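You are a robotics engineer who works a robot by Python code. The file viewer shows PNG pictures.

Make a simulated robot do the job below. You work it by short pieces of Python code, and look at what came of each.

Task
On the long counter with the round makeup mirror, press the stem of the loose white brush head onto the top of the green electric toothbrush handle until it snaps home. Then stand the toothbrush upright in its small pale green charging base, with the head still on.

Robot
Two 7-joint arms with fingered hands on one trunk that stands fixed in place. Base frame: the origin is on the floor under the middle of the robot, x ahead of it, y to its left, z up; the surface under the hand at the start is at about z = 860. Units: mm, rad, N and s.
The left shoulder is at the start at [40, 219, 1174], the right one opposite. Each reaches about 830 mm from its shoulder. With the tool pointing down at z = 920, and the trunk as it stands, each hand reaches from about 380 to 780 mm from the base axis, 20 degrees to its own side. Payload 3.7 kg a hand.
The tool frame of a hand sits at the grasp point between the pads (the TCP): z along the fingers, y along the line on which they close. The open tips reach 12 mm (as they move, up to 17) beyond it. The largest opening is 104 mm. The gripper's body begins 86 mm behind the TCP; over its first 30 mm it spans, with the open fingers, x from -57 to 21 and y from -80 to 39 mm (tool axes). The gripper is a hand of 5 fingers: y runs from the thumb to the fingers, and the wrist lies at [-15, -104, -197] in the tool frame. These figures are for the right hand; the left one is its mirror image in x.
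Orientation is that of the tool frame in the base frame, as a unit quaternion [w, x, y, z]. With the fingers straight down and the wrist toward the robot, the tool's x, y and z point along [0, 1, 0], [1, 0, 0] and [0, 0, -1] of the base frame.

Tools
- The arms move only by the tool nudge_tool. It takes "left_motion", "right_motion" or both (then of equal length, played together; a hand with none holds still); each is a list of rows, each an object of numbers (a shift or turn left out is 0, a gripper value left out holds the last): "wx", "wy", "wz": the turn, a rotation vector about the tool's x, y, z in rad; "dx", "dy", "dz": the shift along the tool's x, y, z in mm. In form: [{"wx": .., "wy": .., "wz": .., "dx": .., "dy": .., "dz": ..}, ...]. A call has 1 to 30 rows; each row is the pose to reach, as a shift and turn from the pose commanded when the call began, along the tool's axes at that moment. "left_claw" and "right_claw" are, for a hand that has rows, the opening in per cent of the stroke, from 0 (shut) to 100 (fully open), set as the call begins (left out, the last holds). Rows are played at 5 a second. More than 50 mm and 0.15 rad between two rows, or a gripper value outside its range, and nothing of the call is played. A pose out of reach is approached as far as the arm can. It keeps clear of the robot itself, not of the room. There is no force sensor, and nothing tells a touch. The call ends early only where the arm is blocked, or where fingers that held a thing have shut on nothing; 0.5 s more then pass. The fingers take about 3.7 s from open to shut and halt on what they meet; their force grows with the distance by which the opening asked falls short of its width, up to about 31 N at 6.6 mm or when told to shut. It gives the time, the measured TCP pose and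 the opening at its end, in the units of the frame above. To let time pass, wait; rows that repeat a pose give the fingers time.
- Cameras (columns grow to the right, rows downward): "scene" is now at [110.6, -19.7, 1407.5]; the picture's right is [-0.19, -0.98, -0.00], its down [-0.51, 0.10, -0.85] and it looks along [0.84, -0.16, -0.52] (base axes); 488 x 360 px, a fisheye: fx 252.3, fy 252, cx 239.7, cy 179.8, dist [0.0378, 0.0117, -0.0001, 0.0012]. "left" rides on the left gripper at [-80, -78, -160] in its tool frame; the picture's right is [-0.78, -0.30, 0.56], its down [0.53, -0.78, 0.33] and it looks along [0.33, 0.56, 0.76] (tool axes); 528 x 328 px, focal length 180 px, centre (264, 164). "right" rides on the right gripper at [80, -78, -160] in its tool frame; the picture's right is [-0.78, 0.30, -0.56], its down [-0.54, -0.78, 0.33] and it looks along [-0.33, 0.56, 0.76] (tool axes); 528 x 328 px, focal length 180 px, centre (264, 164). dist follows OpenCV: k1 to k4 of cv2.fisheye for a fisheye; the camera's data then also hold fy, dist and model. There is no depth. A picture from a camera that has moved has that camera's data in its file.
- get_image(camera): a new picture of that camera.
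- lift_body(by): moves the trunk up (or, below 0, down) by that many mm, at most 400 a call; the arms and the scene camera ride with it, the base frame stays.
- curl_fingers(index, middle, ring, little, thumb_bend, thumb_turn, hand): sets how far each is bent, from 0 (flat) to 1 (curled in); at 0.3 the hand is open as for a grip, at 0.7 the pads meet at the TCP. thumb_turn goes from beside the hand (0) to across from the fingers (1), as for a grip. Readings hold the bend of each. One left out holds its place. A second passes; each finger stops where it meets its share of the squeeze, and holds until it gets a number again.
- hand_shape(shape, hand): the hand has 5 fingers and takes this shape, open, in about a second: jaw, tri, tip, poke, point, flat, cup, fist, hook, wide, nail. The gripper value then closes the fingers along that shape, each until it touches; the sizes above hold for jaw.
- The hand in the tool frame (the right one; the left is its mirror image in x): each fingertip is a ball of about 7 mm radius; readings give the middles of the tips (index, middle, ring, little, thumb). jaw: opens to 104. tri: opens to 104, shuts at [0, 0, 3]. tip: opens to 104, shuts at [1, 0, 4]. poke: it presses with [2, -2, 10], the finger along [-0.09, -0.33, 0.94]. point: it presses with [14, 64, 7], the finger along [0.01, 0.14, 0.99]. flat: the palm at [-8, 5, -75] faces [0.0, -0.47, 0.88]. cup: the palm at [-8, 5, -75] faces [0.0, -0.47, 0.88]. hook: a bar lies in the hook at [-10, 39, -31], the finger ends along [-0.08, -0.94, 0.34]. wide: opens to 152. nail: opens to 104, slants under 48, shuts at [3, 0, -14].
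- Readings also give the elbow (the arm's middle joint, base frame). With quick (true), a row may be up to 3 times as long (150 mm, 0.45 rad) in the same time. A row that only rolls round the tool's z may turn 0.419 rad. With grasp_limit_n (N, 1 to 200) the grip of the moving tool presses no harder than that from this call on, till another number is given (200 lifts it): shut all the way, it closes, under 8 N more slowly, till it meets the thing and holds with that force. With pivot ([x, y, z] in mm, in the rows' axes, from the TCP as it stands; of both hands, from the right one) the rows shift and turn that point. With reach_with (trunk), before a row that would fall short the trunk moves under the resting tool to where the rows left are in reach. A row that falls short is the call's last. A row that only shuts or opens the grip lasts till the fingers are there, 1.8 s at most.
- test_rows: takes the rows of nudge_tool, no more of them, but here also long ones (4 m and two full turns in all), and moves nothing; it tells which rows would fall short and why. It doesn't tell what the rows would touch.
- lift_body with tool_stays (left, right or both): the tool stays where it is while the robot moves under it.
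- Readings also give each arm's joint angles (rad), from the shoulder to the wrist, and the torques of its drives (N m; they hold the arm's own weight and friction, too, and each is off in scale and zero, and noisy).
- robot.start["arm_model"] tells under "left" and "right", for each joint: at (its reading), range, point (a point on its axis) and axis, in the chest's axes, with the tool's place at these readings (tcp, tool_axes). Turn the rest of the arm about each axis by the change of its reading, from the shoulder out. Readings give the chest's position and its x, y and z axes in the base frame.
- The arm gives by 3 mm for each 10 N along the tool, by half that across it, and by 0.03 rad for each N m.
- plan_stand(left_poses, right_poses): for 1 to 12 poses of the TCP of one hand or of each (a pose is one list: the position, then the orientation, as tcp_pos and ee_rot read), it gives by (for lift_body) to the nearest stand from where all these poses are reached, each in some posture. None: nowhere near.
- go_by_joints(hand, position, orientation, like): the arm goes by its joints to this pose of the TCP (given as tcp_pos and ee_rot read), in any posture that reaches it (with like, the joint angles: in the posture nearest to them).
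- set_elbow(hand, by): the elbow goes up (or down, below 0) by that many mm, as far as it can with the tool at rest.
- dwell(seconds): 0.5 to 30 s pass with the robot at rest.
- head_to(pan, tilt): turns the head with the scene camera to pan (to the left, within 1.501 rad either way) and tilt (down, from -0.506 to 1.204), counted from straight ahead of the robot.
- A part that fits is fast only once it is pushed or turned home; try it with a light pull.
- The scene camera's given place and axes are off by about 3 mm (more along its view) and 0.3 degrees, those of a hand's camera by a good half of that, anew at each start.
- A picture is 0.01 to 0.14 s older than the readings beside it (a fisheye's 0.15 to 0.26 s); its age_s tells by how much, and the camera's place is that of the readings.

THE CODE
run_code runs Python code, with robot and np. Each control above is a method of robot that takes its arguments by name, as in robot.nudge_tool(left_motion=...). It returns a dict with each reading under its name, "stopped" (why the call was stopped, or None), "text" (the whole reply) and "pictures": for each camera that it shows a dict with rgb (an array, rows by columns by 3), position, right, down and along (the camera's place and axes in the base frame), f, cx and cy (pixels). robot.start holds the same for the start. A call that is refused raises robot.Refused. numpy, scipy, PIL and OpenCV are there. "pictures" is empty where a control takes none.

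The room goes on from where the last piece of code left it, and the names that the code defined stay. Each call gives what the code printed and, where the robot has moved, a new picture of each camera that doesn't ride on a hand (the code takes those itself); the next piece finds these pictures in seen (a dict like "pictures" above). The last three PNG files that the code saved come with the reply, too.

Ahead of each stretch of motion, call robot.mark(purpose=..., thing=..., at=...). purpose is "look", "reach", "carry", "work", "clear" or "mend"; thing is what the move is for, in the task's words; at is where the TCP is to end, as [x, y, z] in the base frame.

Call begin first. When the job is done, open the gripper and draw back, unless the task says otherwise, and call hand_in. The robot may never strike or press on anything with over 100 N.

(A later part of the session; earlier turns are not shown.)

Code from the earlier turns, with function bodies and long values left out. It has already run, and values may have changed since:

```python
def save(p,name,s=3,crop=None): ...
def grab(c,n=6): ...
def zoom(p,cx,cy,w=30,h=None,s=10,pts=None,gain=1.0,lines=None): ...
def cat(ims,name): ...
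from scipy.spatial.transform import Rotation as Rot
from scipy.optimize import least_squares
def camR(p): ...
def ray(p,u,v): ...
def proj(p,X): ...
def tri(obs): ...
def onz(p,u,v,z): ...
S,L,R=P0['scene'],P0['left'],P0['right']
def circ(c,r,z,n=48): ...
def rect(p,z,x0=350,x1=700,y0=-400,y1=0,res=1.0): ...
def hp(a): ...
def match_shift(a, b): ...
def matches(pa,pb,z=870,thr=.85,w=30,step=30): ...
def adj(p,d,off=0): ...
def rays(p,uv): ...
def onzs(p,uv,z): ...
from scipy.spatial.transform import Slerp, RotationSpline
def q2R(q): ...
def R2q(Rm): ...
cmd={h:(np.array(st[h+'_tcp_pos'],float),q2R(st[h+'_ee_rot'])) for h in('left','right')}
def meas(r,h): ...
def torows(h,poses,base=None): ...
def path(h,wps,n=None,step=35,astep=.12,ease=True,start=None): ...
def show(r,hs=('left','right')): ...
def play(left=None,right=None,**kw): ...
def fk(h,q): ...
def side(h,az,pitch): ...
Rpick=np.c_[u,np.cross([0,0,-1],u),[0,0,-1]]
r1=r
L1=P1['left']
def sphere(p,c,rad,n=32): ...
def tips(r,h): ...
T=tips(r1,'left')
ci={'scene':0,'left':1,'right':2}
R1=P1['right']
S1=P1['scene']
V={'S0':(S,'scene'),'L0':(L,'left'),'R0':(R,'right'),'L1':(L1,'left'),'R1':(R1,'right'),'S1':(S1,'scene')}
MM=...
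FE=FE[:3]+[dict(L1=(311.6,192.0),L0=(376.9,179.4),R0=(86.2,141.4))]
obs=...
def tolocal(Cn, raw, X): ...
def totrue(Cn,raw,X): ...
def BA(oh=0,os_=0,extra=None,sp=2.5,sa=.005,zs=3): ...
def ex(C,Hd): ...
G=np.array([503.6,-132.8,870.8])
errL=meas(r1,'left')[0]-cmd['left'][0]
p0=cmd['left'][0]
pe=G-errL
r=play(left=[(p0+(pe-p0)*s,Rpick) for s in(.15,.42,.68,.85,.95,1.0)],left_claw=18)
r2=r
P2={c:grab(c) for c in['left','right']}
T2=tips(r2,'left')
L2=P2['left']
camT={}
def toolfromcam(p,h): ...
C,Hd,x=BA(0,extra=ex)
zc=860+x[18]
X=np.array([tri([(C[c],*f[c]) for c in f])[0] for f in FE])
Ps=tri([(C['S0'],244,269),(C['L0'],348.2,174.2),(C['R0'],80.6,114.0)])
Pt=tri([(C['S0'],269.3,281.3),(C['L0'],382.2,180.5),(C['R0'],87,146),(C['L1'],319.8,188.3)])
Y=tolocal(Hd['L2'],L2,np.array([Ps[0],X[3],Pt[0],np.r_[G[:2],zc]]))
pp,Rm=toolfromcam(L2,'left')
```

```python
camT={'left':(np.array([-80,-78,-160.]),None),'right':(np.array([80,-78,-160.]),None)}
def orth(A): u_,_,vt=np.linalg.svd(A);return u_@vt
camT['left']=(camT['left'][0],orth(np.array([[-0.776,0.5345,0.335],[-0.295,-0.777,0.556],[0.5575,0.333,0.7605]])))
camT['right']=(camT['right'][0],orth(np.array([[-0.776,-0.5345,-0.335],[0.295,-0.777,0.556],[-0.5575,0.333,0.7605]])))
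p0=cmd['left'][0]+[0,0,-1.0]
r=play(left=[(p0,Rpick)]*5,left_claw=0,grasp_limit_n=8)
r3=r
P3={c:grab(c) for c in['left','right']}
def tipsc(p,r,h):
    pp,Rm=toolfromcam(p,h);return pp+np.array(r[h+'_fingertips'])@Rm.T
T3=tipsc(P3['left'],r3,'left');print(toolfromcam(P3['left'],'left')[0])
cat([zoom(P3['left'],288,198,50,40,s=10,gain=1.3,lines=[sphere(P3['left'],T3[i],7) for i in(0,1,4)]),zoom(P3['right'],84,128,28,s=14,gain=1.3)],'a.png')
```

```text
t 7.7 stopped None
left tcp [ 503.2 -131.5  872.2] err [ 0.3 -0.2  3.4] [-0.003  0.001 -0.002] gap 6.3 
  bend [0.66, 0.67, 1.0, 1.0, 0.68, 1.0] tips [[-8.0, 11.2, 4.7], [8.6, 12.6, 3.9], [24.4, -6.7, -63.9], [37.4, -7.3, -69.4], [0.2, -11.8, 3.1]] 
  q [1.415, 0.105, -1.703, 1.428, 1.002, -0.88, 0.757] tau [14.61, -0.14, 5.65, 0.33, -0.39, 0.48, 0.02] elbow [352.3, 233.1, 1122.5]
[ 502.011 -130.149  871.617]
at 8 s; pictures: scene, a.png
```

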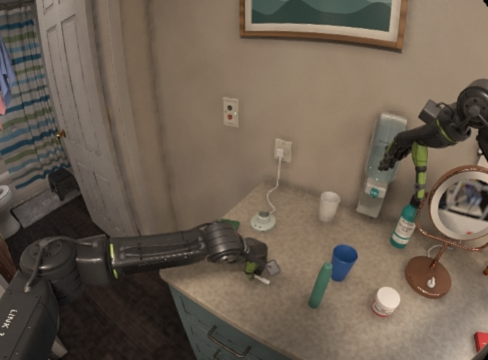

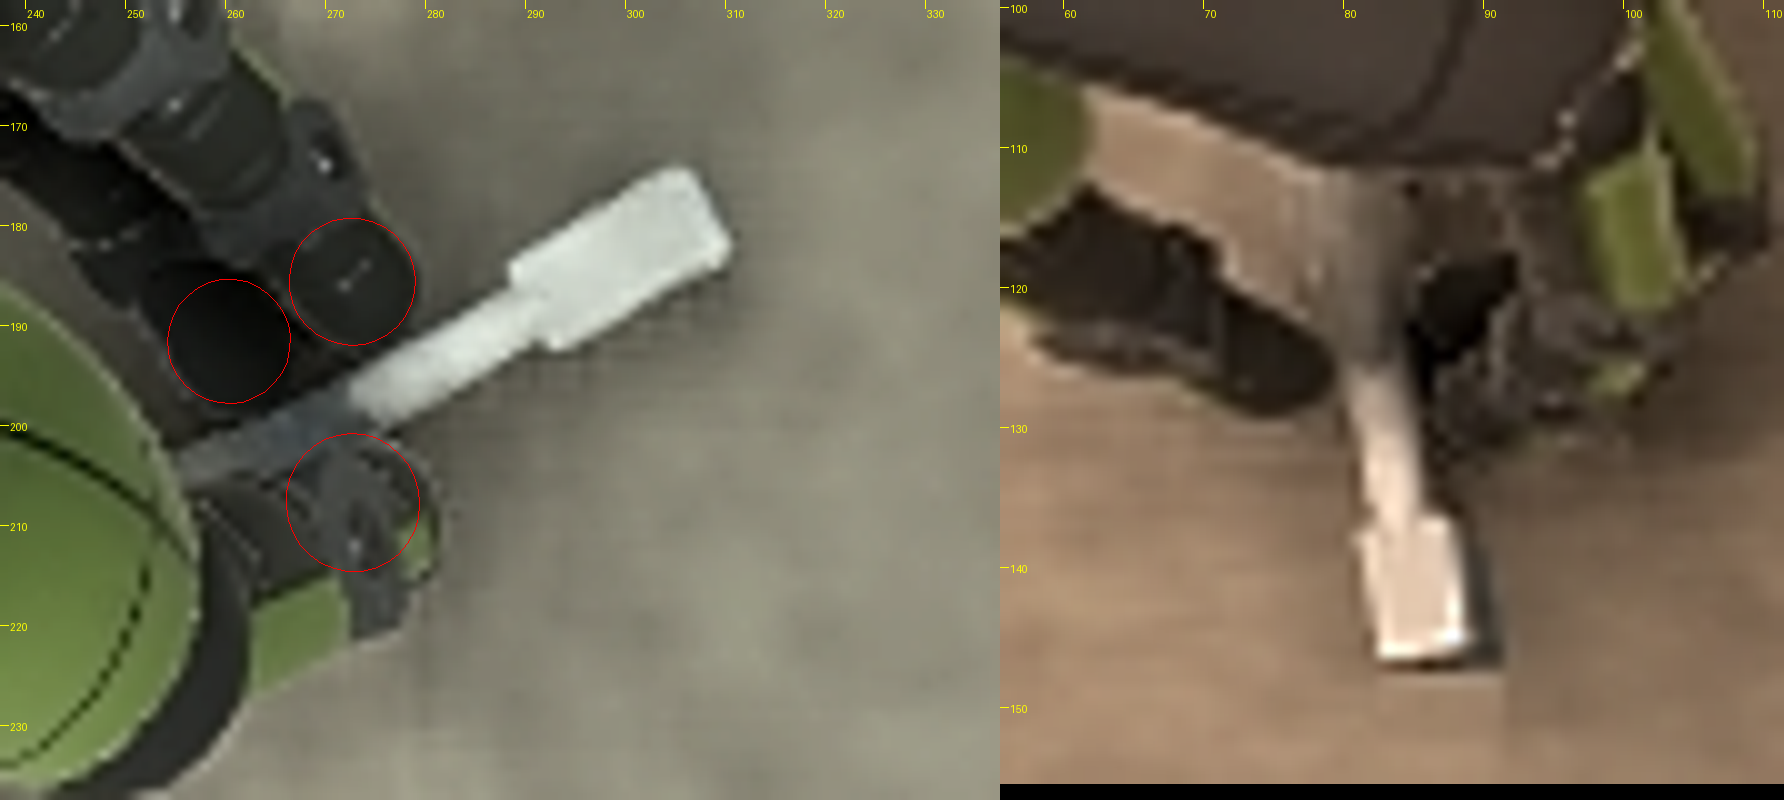

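```python
H=np.array([386.5,-252.9]);ztop=1011.3
robot.mark(purpose='carry',thing='loose white brush head',at=[386.5,-249,1060])
p0=cmd['left'][0]
r=play(left=[(p0+[0,0,dz],Rpick) for dz in(0.5,1,2,5,11,19)],left_claw=0,grasp_limit_n=24)
r4=r
P4={c:grab(c) for c in['left','right']}
T4=tipsc(P4['left'],r4,'left');print(toolfromcam(P4['left'],'left')[0])
cat([zoom(P4['left'],288,198,50,40,s=10,gain=1.3,lines=[sphere(P4['left'],T4[i],7) for i in(0,1,4)]),zoom(P4['right'],84,128,28,s=14,gain=1.3)],'a.png')
```

```text
t 9.4 stopped None
left tcp [ 502.  -131.2  889.7] err [-0.9  0.1  1.9] [-0.003  0.001 -0.002] gap 5.7 
  bend [0.67, 0.68, 1.0, 1.0, 0.68, 1.0] tips [[-8.2, 10.6, 3.6], [7.4, 10.4, 3.1], [25.1, -3.5, -64.6], [37.1, -4.7, -71.2], [-1.3, -10.7, 3.0]] 
  q [1.442, 0.11, -1.682, 1.447, 1.028, -0.908, 0.75] tau [15.38, -0.77, 6.94, 0.02, -0.35, 0.72, 0.02] elbow [353.6, 233.7, 1131.4]
[ 502.789 -131.797  889.199]
at 9 s; pictures: scene, a.png
```

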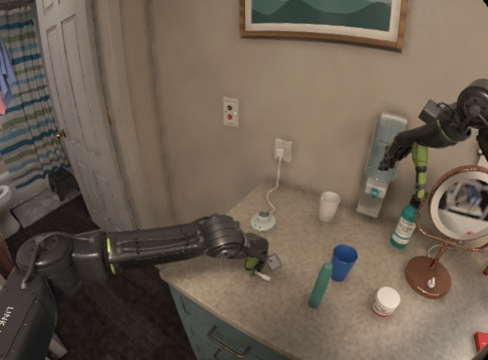

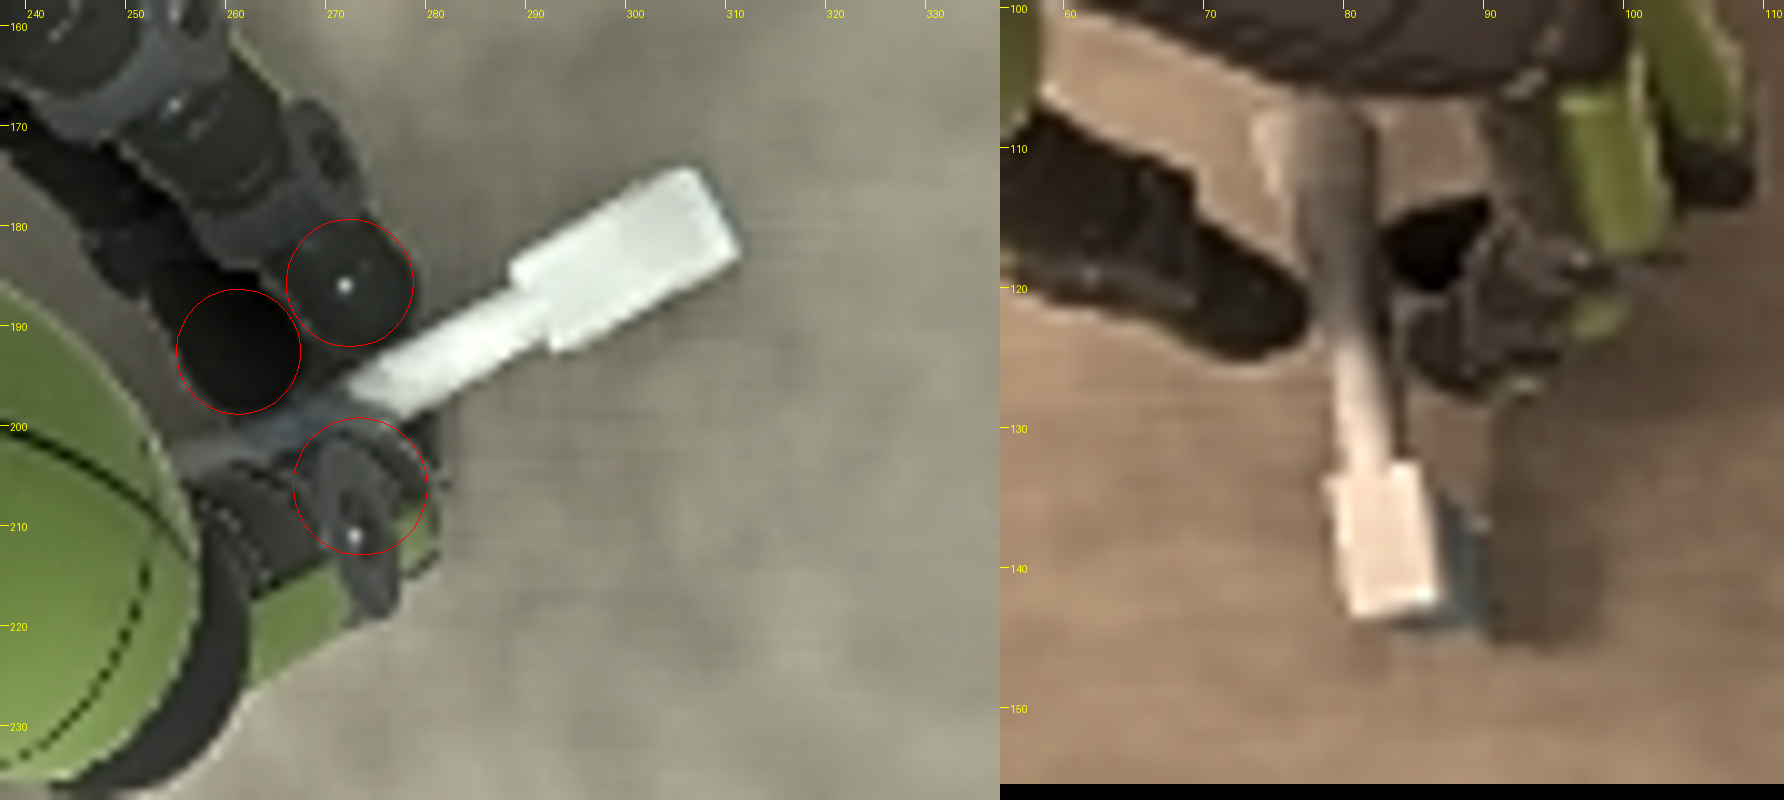

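```python
Rins=side('left',-90,0);Rg=side('right',82,28)
Pg=np.r_[H,968]-Rg[:,2]*3
def sl(A,Bm,s): return Slerp([0,1],Rot.from_matrix([A,Bm]))(s).as_matrix()
lp=path('left',[(np.array([492,-140,955.]),sl(Rpick,Rins,.2)),(np.array([440,-190,1052.]),sl(Rpick,Rins,.68)),(np.array([386.5,-248,1066.]),Rins)],n=20)
rp=path('right',[(Pg-Rg[:,2]*62+[0,0,8],Rg)],n=20)
def cloud(h,p,Rm):
    s=1 if h=='right' else -1
    pts=[[x,y,z] for x in(-58,-17,24) for y in(-60,0,50) for z in(-129,-80,-30)]+[[x,y,11] for x in(-18,16) for y in (-45,45)]+[[80,-78,-160],[-15,-104,-197]]
    if h=='left': pts+=[[-30,0,6],[47,0,6]]
    return p+(np.array(pts)*[s,1,1])@Rm.T
def dcyl(X,c,r,zt):
    d=np.linalg.norm(X[:,:2]-c,axis=1)-r;e=X[:,2]-zt
    return np.where((d>0)&(e>0),np.hypot(d,e),np.maximum(d,e)).min()
def steps(h,P):
    W=[cmd[h]]+P
    return max(np.linalg.norm(b[0]-a[0]) for a,b in zip(W,W[1:])),max(Rot.from_matrix(a[1].T@b[1]).magnitude() for a,b in zip(W,W[1:]))
for h,P in(('left',lp),('right',rp)):
    print(h,steps(h,P),[int(dcyl(cloud(h,*q),H,15,1012)) for q in P],[int(dcyl(cloud(h,*q),[454,-352],39,948)) for q in P])
print(robot.test_rows(left_motion=torows('left',lp),right_motion=torows('right',rp))['text'])
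```

```text
left (np.float64(19.989705637269687), 0.11287451532482877) [105, 104, 101, 97, 92, 87, 81, 76, 75, 71, 64, 60, 49, 38, 34, 26, 23, 23, 23, 19] [143, 143, 144, 140, 137, 136, 139, 142, 146, 149, 150, 146, 140, 134, 128, 123, 120, 117, 116, 113]
right (np.float64(13.033716951345879), 0.07168965850368729) [192, 187, 180, 169, 157, 145, 133, 122, 111, 100, 89, 79, 70, 62, 55, 50, 48, 46, 45, 45] [206, 202, 196, 185, 173, 161, 149, 137, 126, 115, 104, 93, 82, 68, 54, 42, 34, 27, 24, 21]
every row is in reach
left fingertips at the last pose, as now bent (base frame): [[396.0, -252.0, 1076.0], [397.0, -251.0, 1061.0], [382.0, -183.0, 1043.0], [381.0, -177.0, 1031.0], [375.0, -251.0, 1069.0]]
right fingertips at the last pose, as now bent (base frame): [[437.0, -311.0, 1012.0], [437.0, -318.0, 996.0], [435.0, -330.0, 983.0], [430.0, -353.0, 979.0], [320.0, -298.0, 1006.0]]
at 9 s; pictures: scene
```

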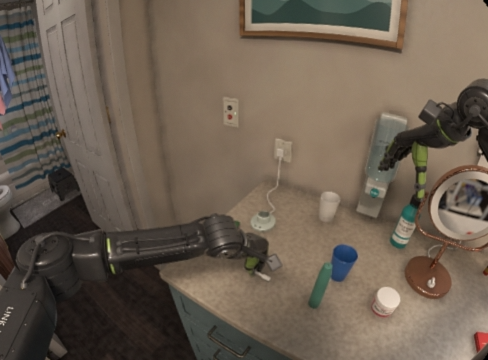

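```python
robot.mark(purpose='reach',thing='green electric toothbrush handle',at=Pg.tolist())
r=robot.hand_shape(shape='tri',hand='right')
lp=path('left',[(np.array([492,-140,955.]),sl(Rpick,Rins,.2)),(np.array([440,-190,1052.]),sl(Rpick,Rins,.68)),(np.array([386.5,-248,1066.]),Rins)],n=17)
rp=path('right',[(Pg-Rg[:,2]*62+[0,0,8],Rg)],n=17)
robot.mark(purpose='carry',thing='loose white brush head',at=[386.5,-248,1066])
r=play(left=lp,right=rp,right_claw=62);r5=r
P5={c:grab(c) for c in['left','right','scene']}
save(P5['left'],'a.png',3);save(P5['right'],'b.png',3);save(P5['scene'],'c.png',6,crop=(240,160,488,360))
```

```text
t 14.9 stopped None
left tcp [ 383.9 -247.  1068.2] err [-2.6  1.   2.2] [ 0. -0. -0.] gap 6.5 
  bend [0.67, 0.68, 1.0, 1.0, 0.68, 1.0] tips [[-7.1, 11.6, 3.7], [11.0, 10.5, 2.9], [25.1, -3.5, -64.6], [37.1, -4.7, -71.2], [1.2, -10.9, 3.2]] 
  q [0.524, -0.024, -1.058, 1.941, -0.105, -0.696, 2.093] tau [8.94, -5.46, 3.05, 5.43, -0.46, 1.16, -0.03] elbow [206.6, 192.3, 906.4]
right tcp [ 377.9 -309.2 1007.5] err [-0.6  0.5  1. ] [ 0.    -0.008  0.001] gap 64.1 
  bend [0.45, 0.45, 0.95, 0.96, 0.46, 0.99] tips [[9.5, 39.3, 4.0], [-8.9, 38.9, 4.1], [-25.3, -7.8, -54.9], [-36.6, -8.2, -62.0], [-0.5, -40.3, 2.9]] 
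  q [1.983, 1.908, -2.182, 2.103, -0.798, 0.525, -3.009] tau [3.51, -4.6, 5.72, 1.7, 0.4, -0.53, -0.06] elbow [-36.6, -523.2, 1127.0]
at 15 s; pictures: scene, a.png, b.png, c.png
```

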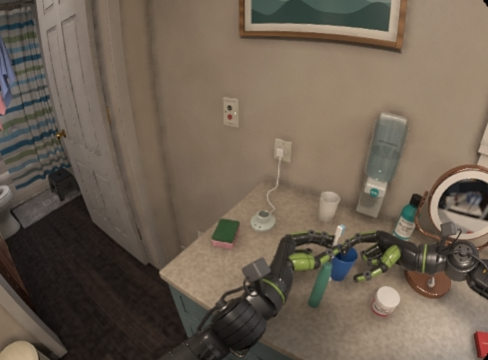

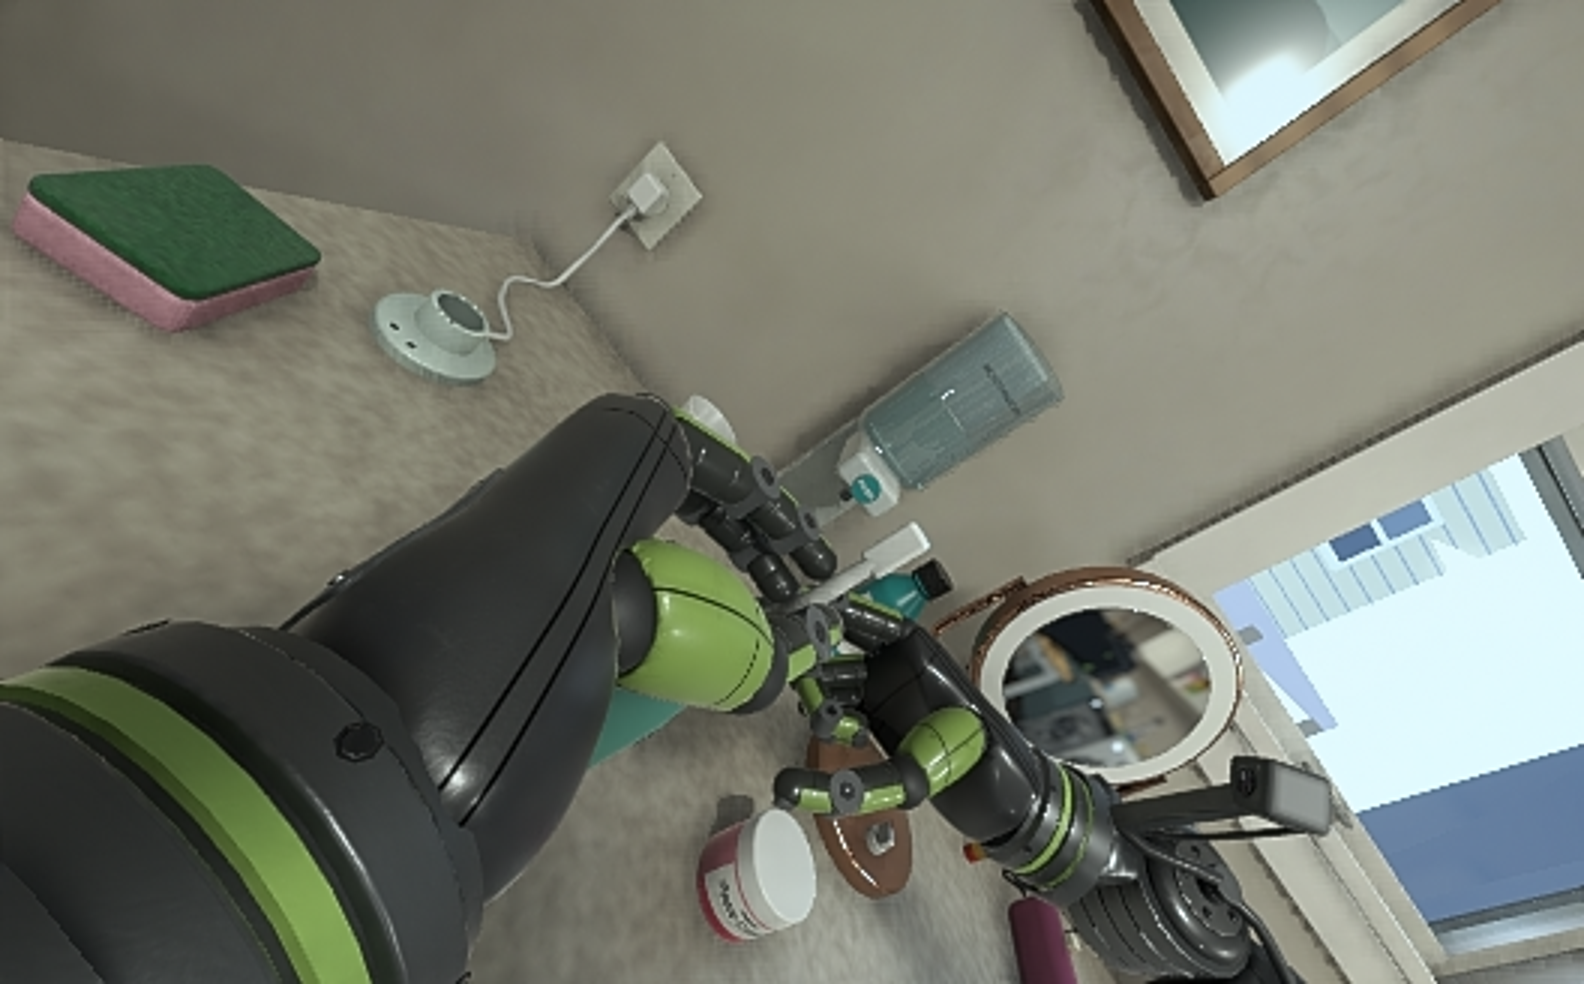

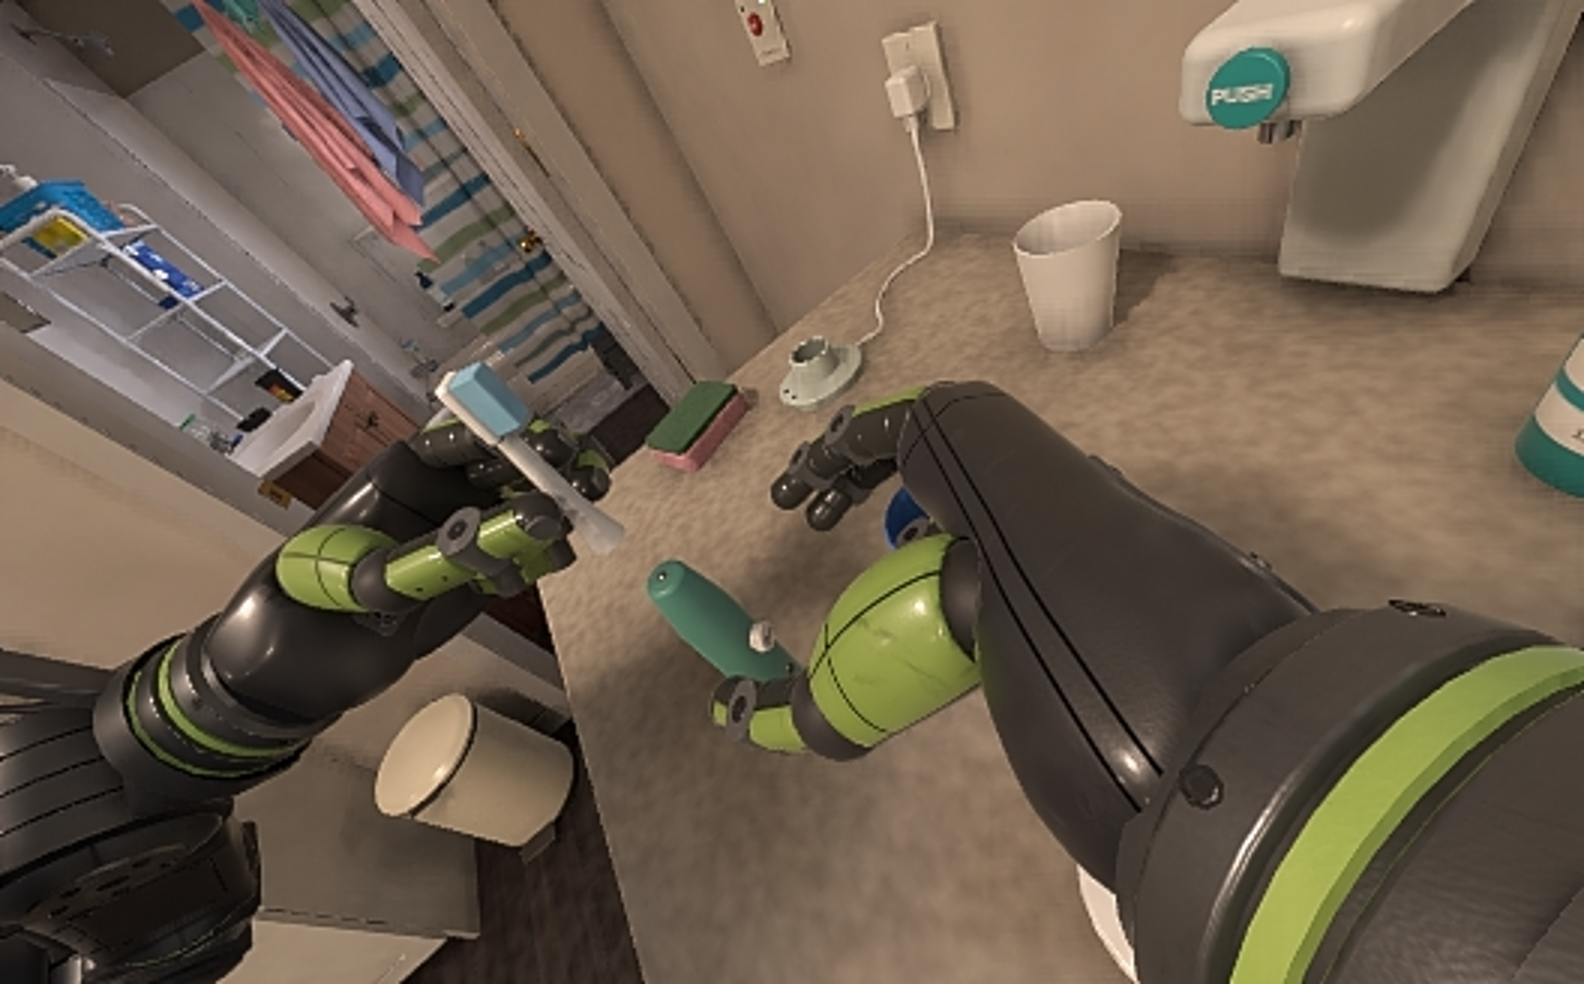

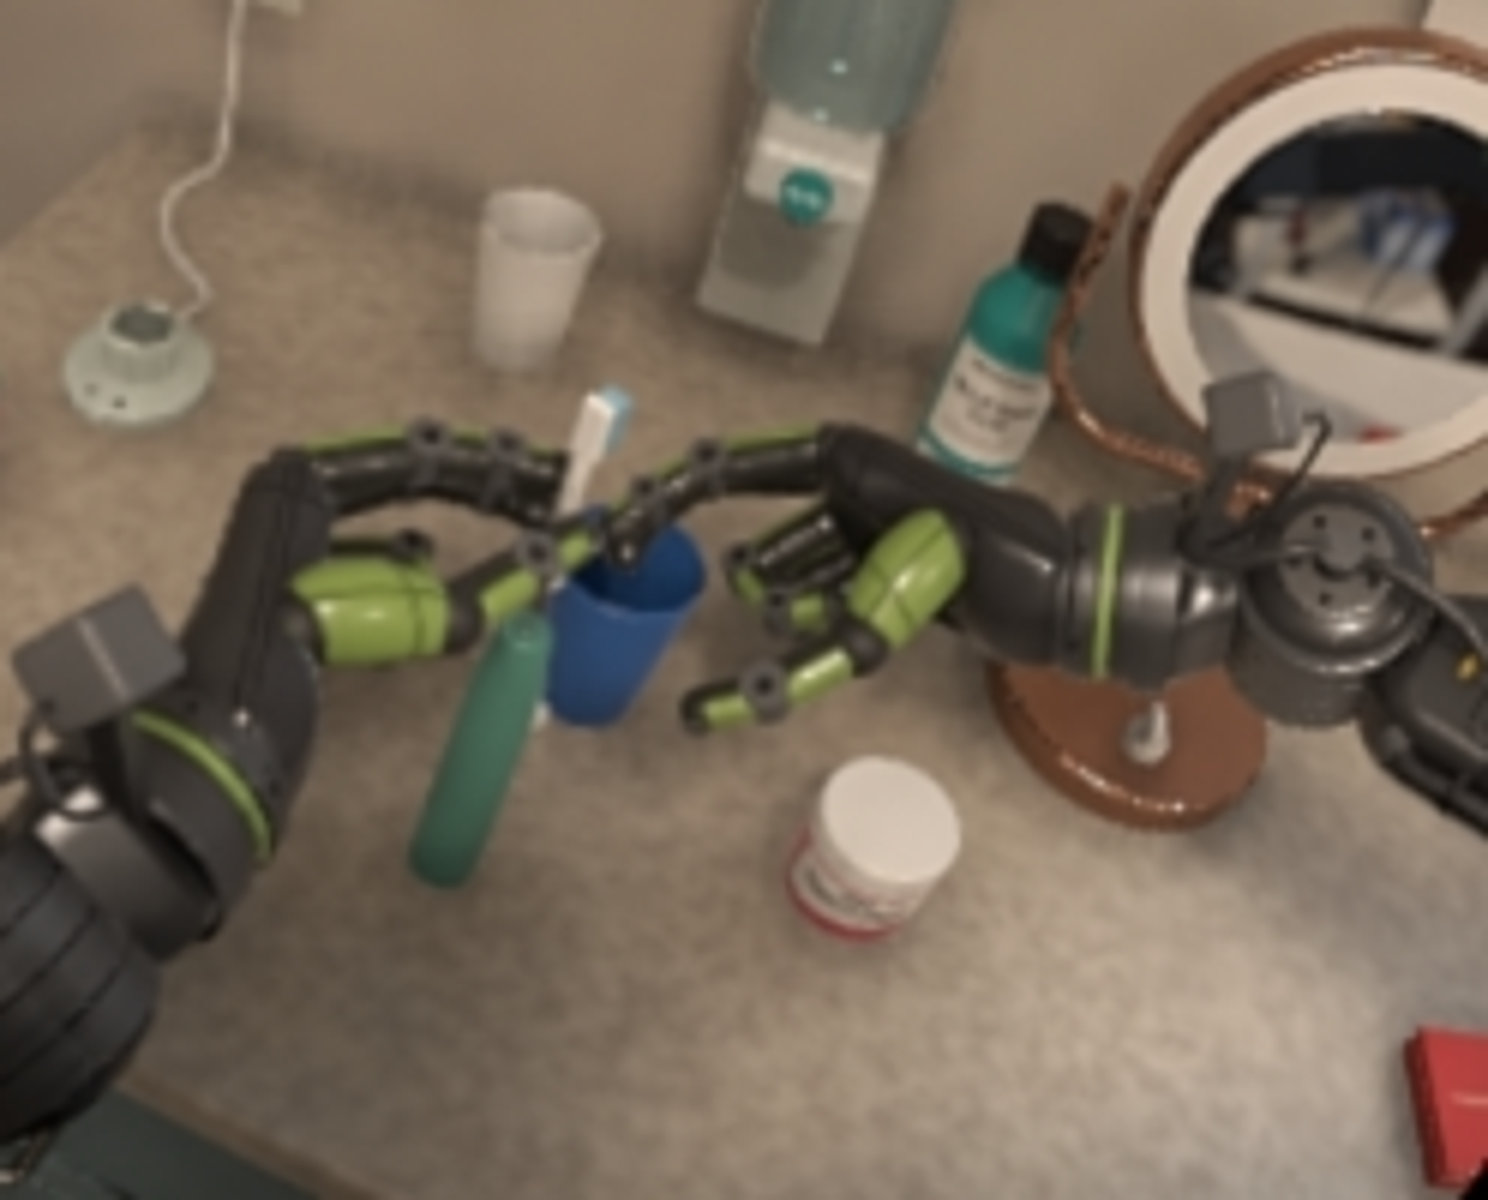

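```python
L5,R5,S5=P5['left'],P5['right'],P5['scene']
cat([zoom(R5,240,206,32,26,s=16,gain=1.4),zoom(R5,178,155,40,s=10,gain=1.4)],'a.png')
cat([zoom(S,322,280,30,s=10,gain=1.4),zoom(S1,322,280,30,s=10,gain=1.4),zoom(S5,322,280,30,s=10,gain=1.4)],'b.png')
cat([zoom(L5,288,198,50,40,s=10,gain=1.3),zoom(S5,333,248,28,s=14,gain=1.4)],'c.png')
```

```text
at 15 s; pictures: a.png, b.png, c.png
```

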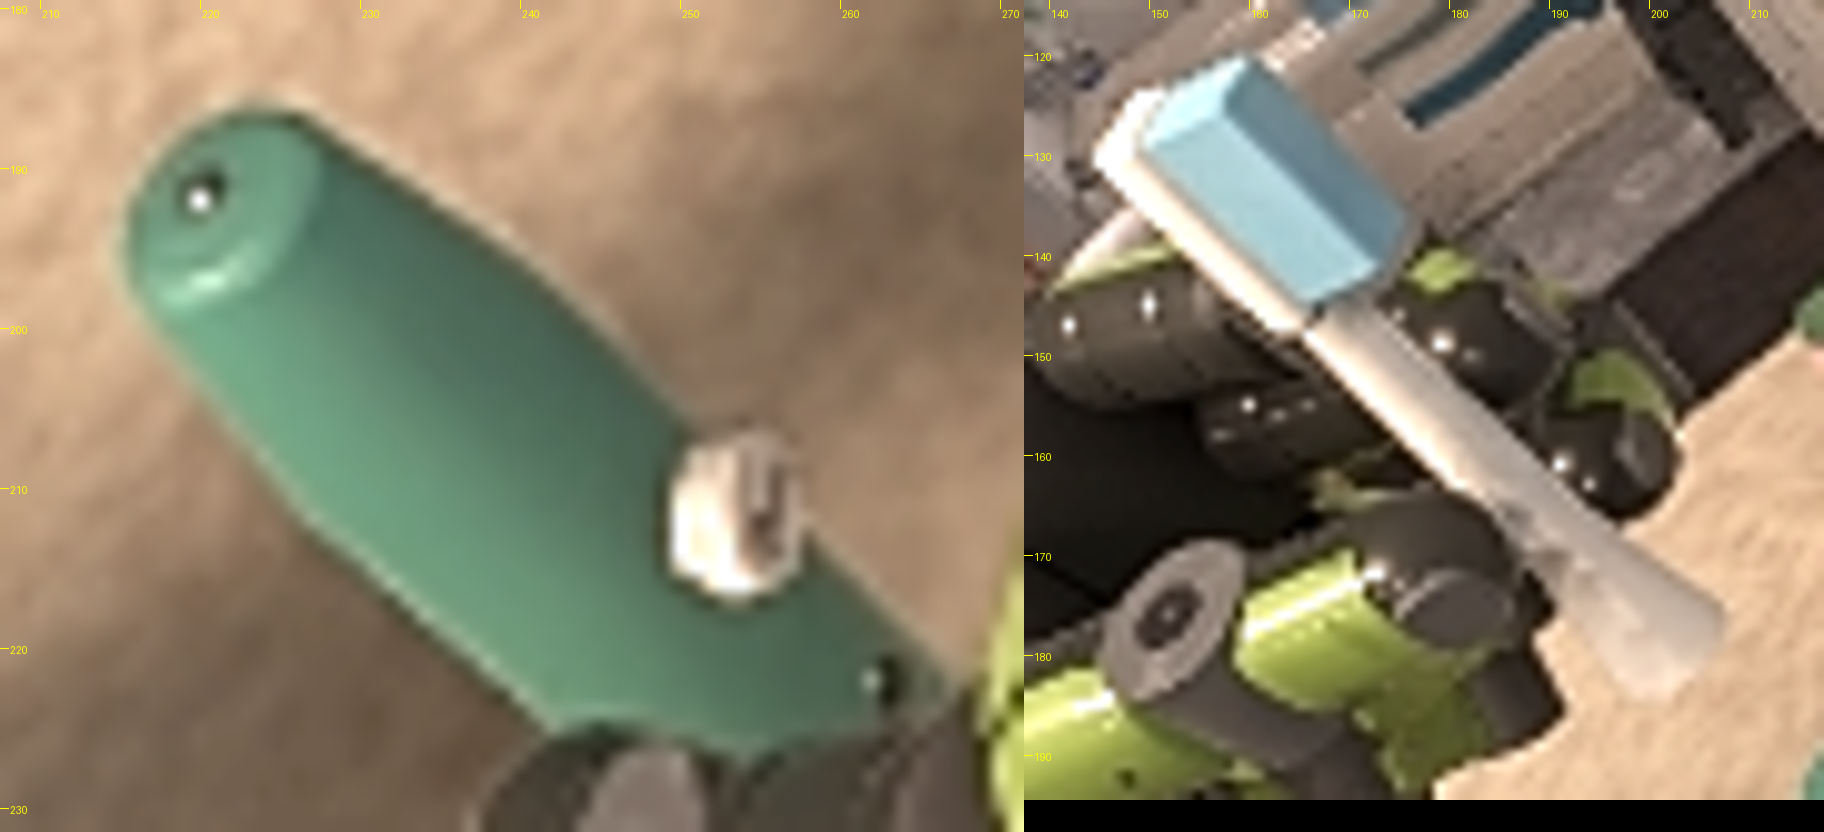

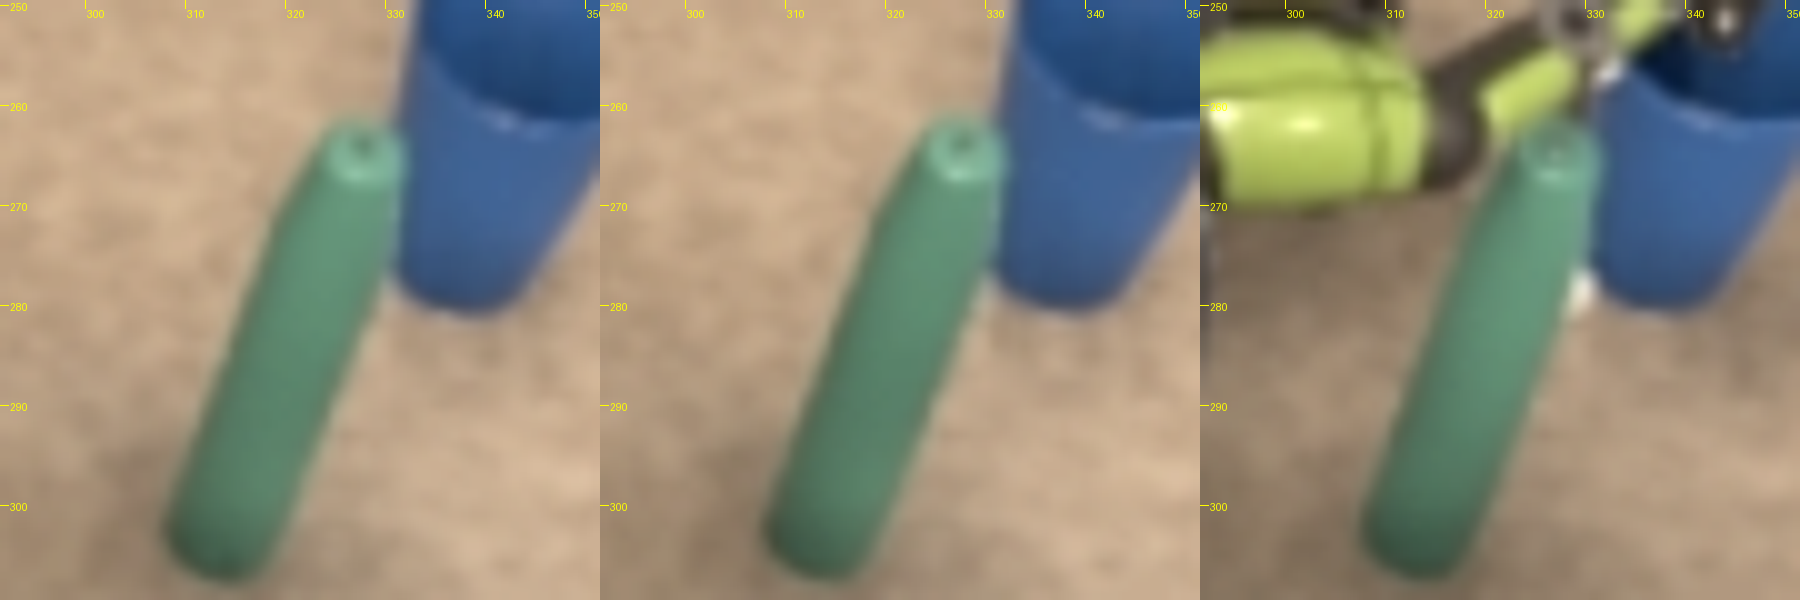

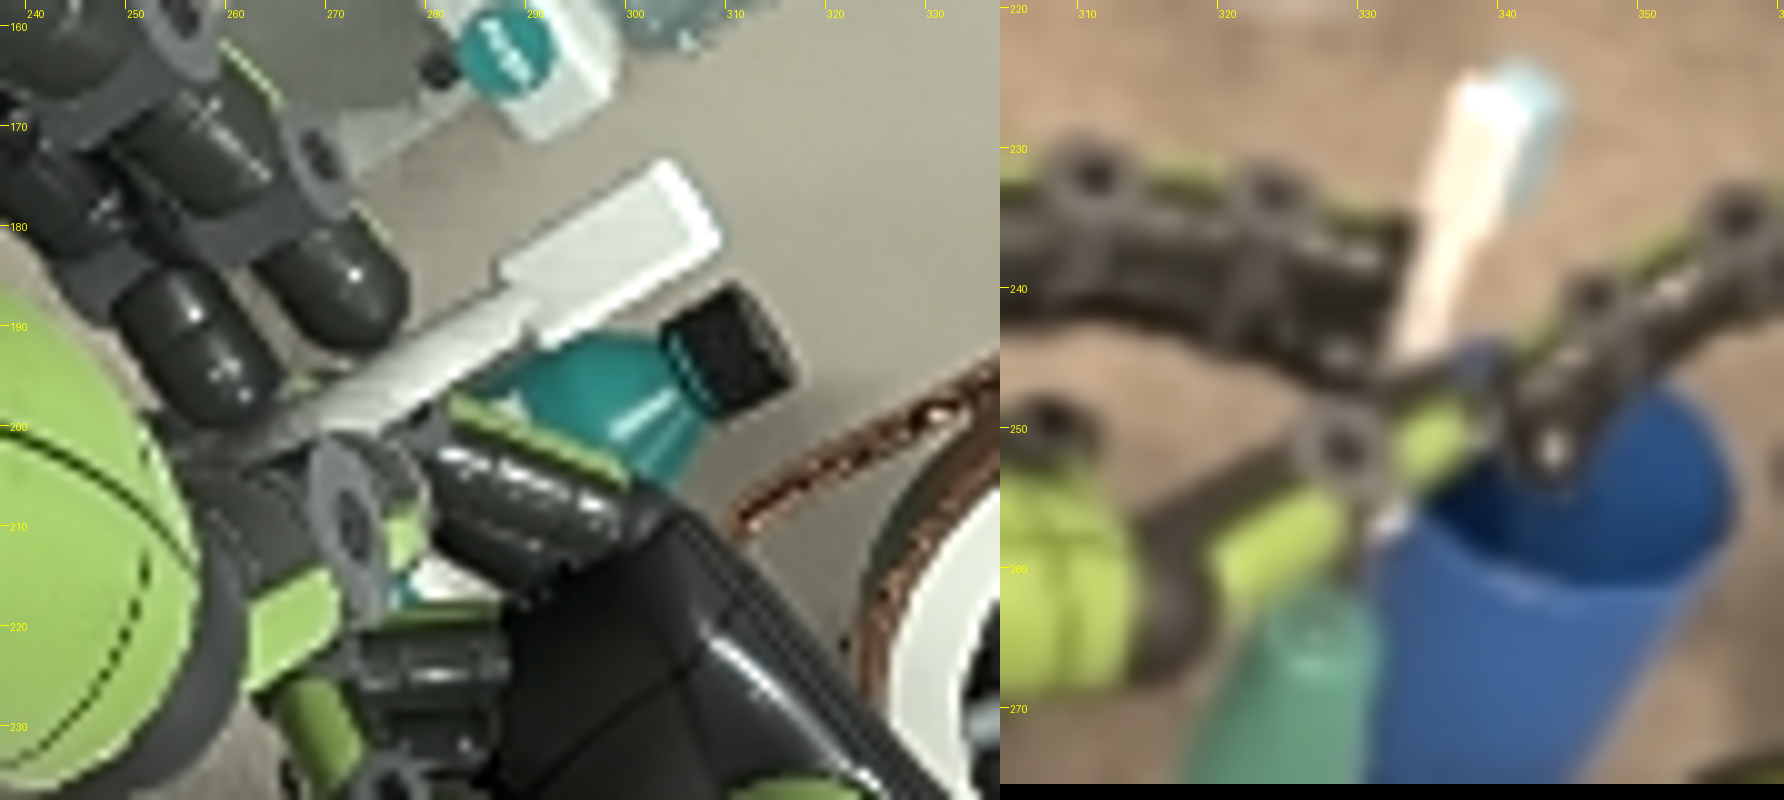

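```python
V.update({'R5':(R5,'right'),'L5':(L5,'left'),'S5':(S5,'scene')})
MM[('R5','R0')]=matches(R5,C['R0'],861);MM[('R5','L0')]=matches(R5,C['L0'],861);MM[('L5','L0')]=matches(L5,C['L0'],861);MM[('S5','S0')]=matches(S5,S,861,step=50)
print({k:len(v) for k,v in MM.items()})
FE[0]['R5']=(220.2,191.5)
cat([zoom(R5,273,124,18,s=16,gain=1.3),zoom(L5,145,112,24,18,s=16,gain=1.3)],'a.png')
C,Hd,x=BA(0,extra=ex);zc=860+x[18]
for n in V: print(n,Hd[n]['position']-V[n][0]['position'],Rot.from_matrix(camR(Hd[n])@camR(V[n][0]).T).as_rotvec())
X=np.array([tri([(C[c],*f[c]) for c in f])[0] for f in FE]);print(X)
kn=tri([(C['R0'],107.5,202),(C['R5'],254.7,211.7)]);print('knob',kn,kn[0]-X[0])
print('in right readings',tolocal(Hd['R5'],R5,np.array([X[0],np.r_[X[0][:2],968],kn[0]])))
Ht=X[0]
prof=[(13,zc),(14.7,zc+4),(14.7,930),(14.7,978),(9.8,Ht[2]-2),(2.3,Ht[2])]
ims=[]
for n,c,w,s in [('R5',(240,206),32,10),('L0',(472,184),32,10),('R0',(96,198),26,12)]:
    ims.append(zoom(V[n][0],*c,w=w,s=s,lines=[proj(C[n],circ(Ht,r,z)) for r,z in prof]))
cat(ims,'b.png')
cat([zoom(L1,455,75,70,s=7,lines=[proj(C['L1'],circ(Ht,r,z)) for r,z in prof]),zoom(R5,262,190,60,s=8,gain=1.5,lines=[sphere(R5,t,7) for t in tipsc(R5,r5,'right')[[0,1,4]]])],'c.png')
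print(toolfromcam(R5,'right')[0],toolfromcam(L5,'left')[0])
```

```text
{('L0', 'R0'): 81, ('S0', 'R0'): 89, ('S0', 'L0'): 94, ('L1', 'L0'): 68, ('L1', 'R0'): 57, ('R0', 'R1'): 39, ('S0', 'S1'): 56, ('L2', 'L1'): 52, ('L2', 'R0'): 43, ('R5', 'R0'): 31, ('R5', 'L0'): 28, ('L5', 'L0'): 15, ('S5', 'S0'): 31}
0 0 cost 67.44281551592837 [ 0.061  1.554 -1.315 -0.002  0.     0.003 -0.645 -0.337  0.383  0.
  0.001  0.     0.316  0.856  1.101 -0.001 -0.    -0.     0.864] sd z 1.449151079358499
S0 [-0.092  0.086  0.013] [ 0.  0. -0.]
L0 [-1.005  1.992  0.13 ] [0.001 0.001 0.001]
R0 [-0.018 -2.116 -0.771] [-0.     0.002  0.   ]
L1 [0.896 0.847 1.69 ] [0.001 0.002 0.   ]
R1 [-0.146 -2.1   -0.846] [-0.     0.002  0.   ]
S1 [-0.175  0.059 -0.012] [ 0. -0. -0.]
L2 [ 1.788 -0.129  0.858] [-0.001 -0.    -0.001]
R5 [ 0.619  1.71  -2.022] [-0.     0.002  0.002]
L5 [ 0.16  -0.084  1.363] [-0.001 -0.002  0.001]
S5 [ 0.135 -0.127 -0.097] [0. 0. 0.]
[[ 386.293 -253.368 1011.104]
 [ 706.371 -210.37   899.717]
 [ 687.662 -178.658  875.096]
 [ 478.667 -156.442  869.673]]
knob (array([ 386.774, -272.088,  955.866]), [[-0.09, 0.02], [0.06, -0.05]]) [  0.48  -18.72  -55.238]
in right readings [[ 386.206 -255.264 1013.322]
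 [ 386.289 -255.261  970.216]
 [ 386.758 -273.98   958.079]]
[ 378.182 -308.766 1008.359] [ 385.246 -247.198 1067.532]
at 15 s; pictures: a.png, b.png, c.png
```

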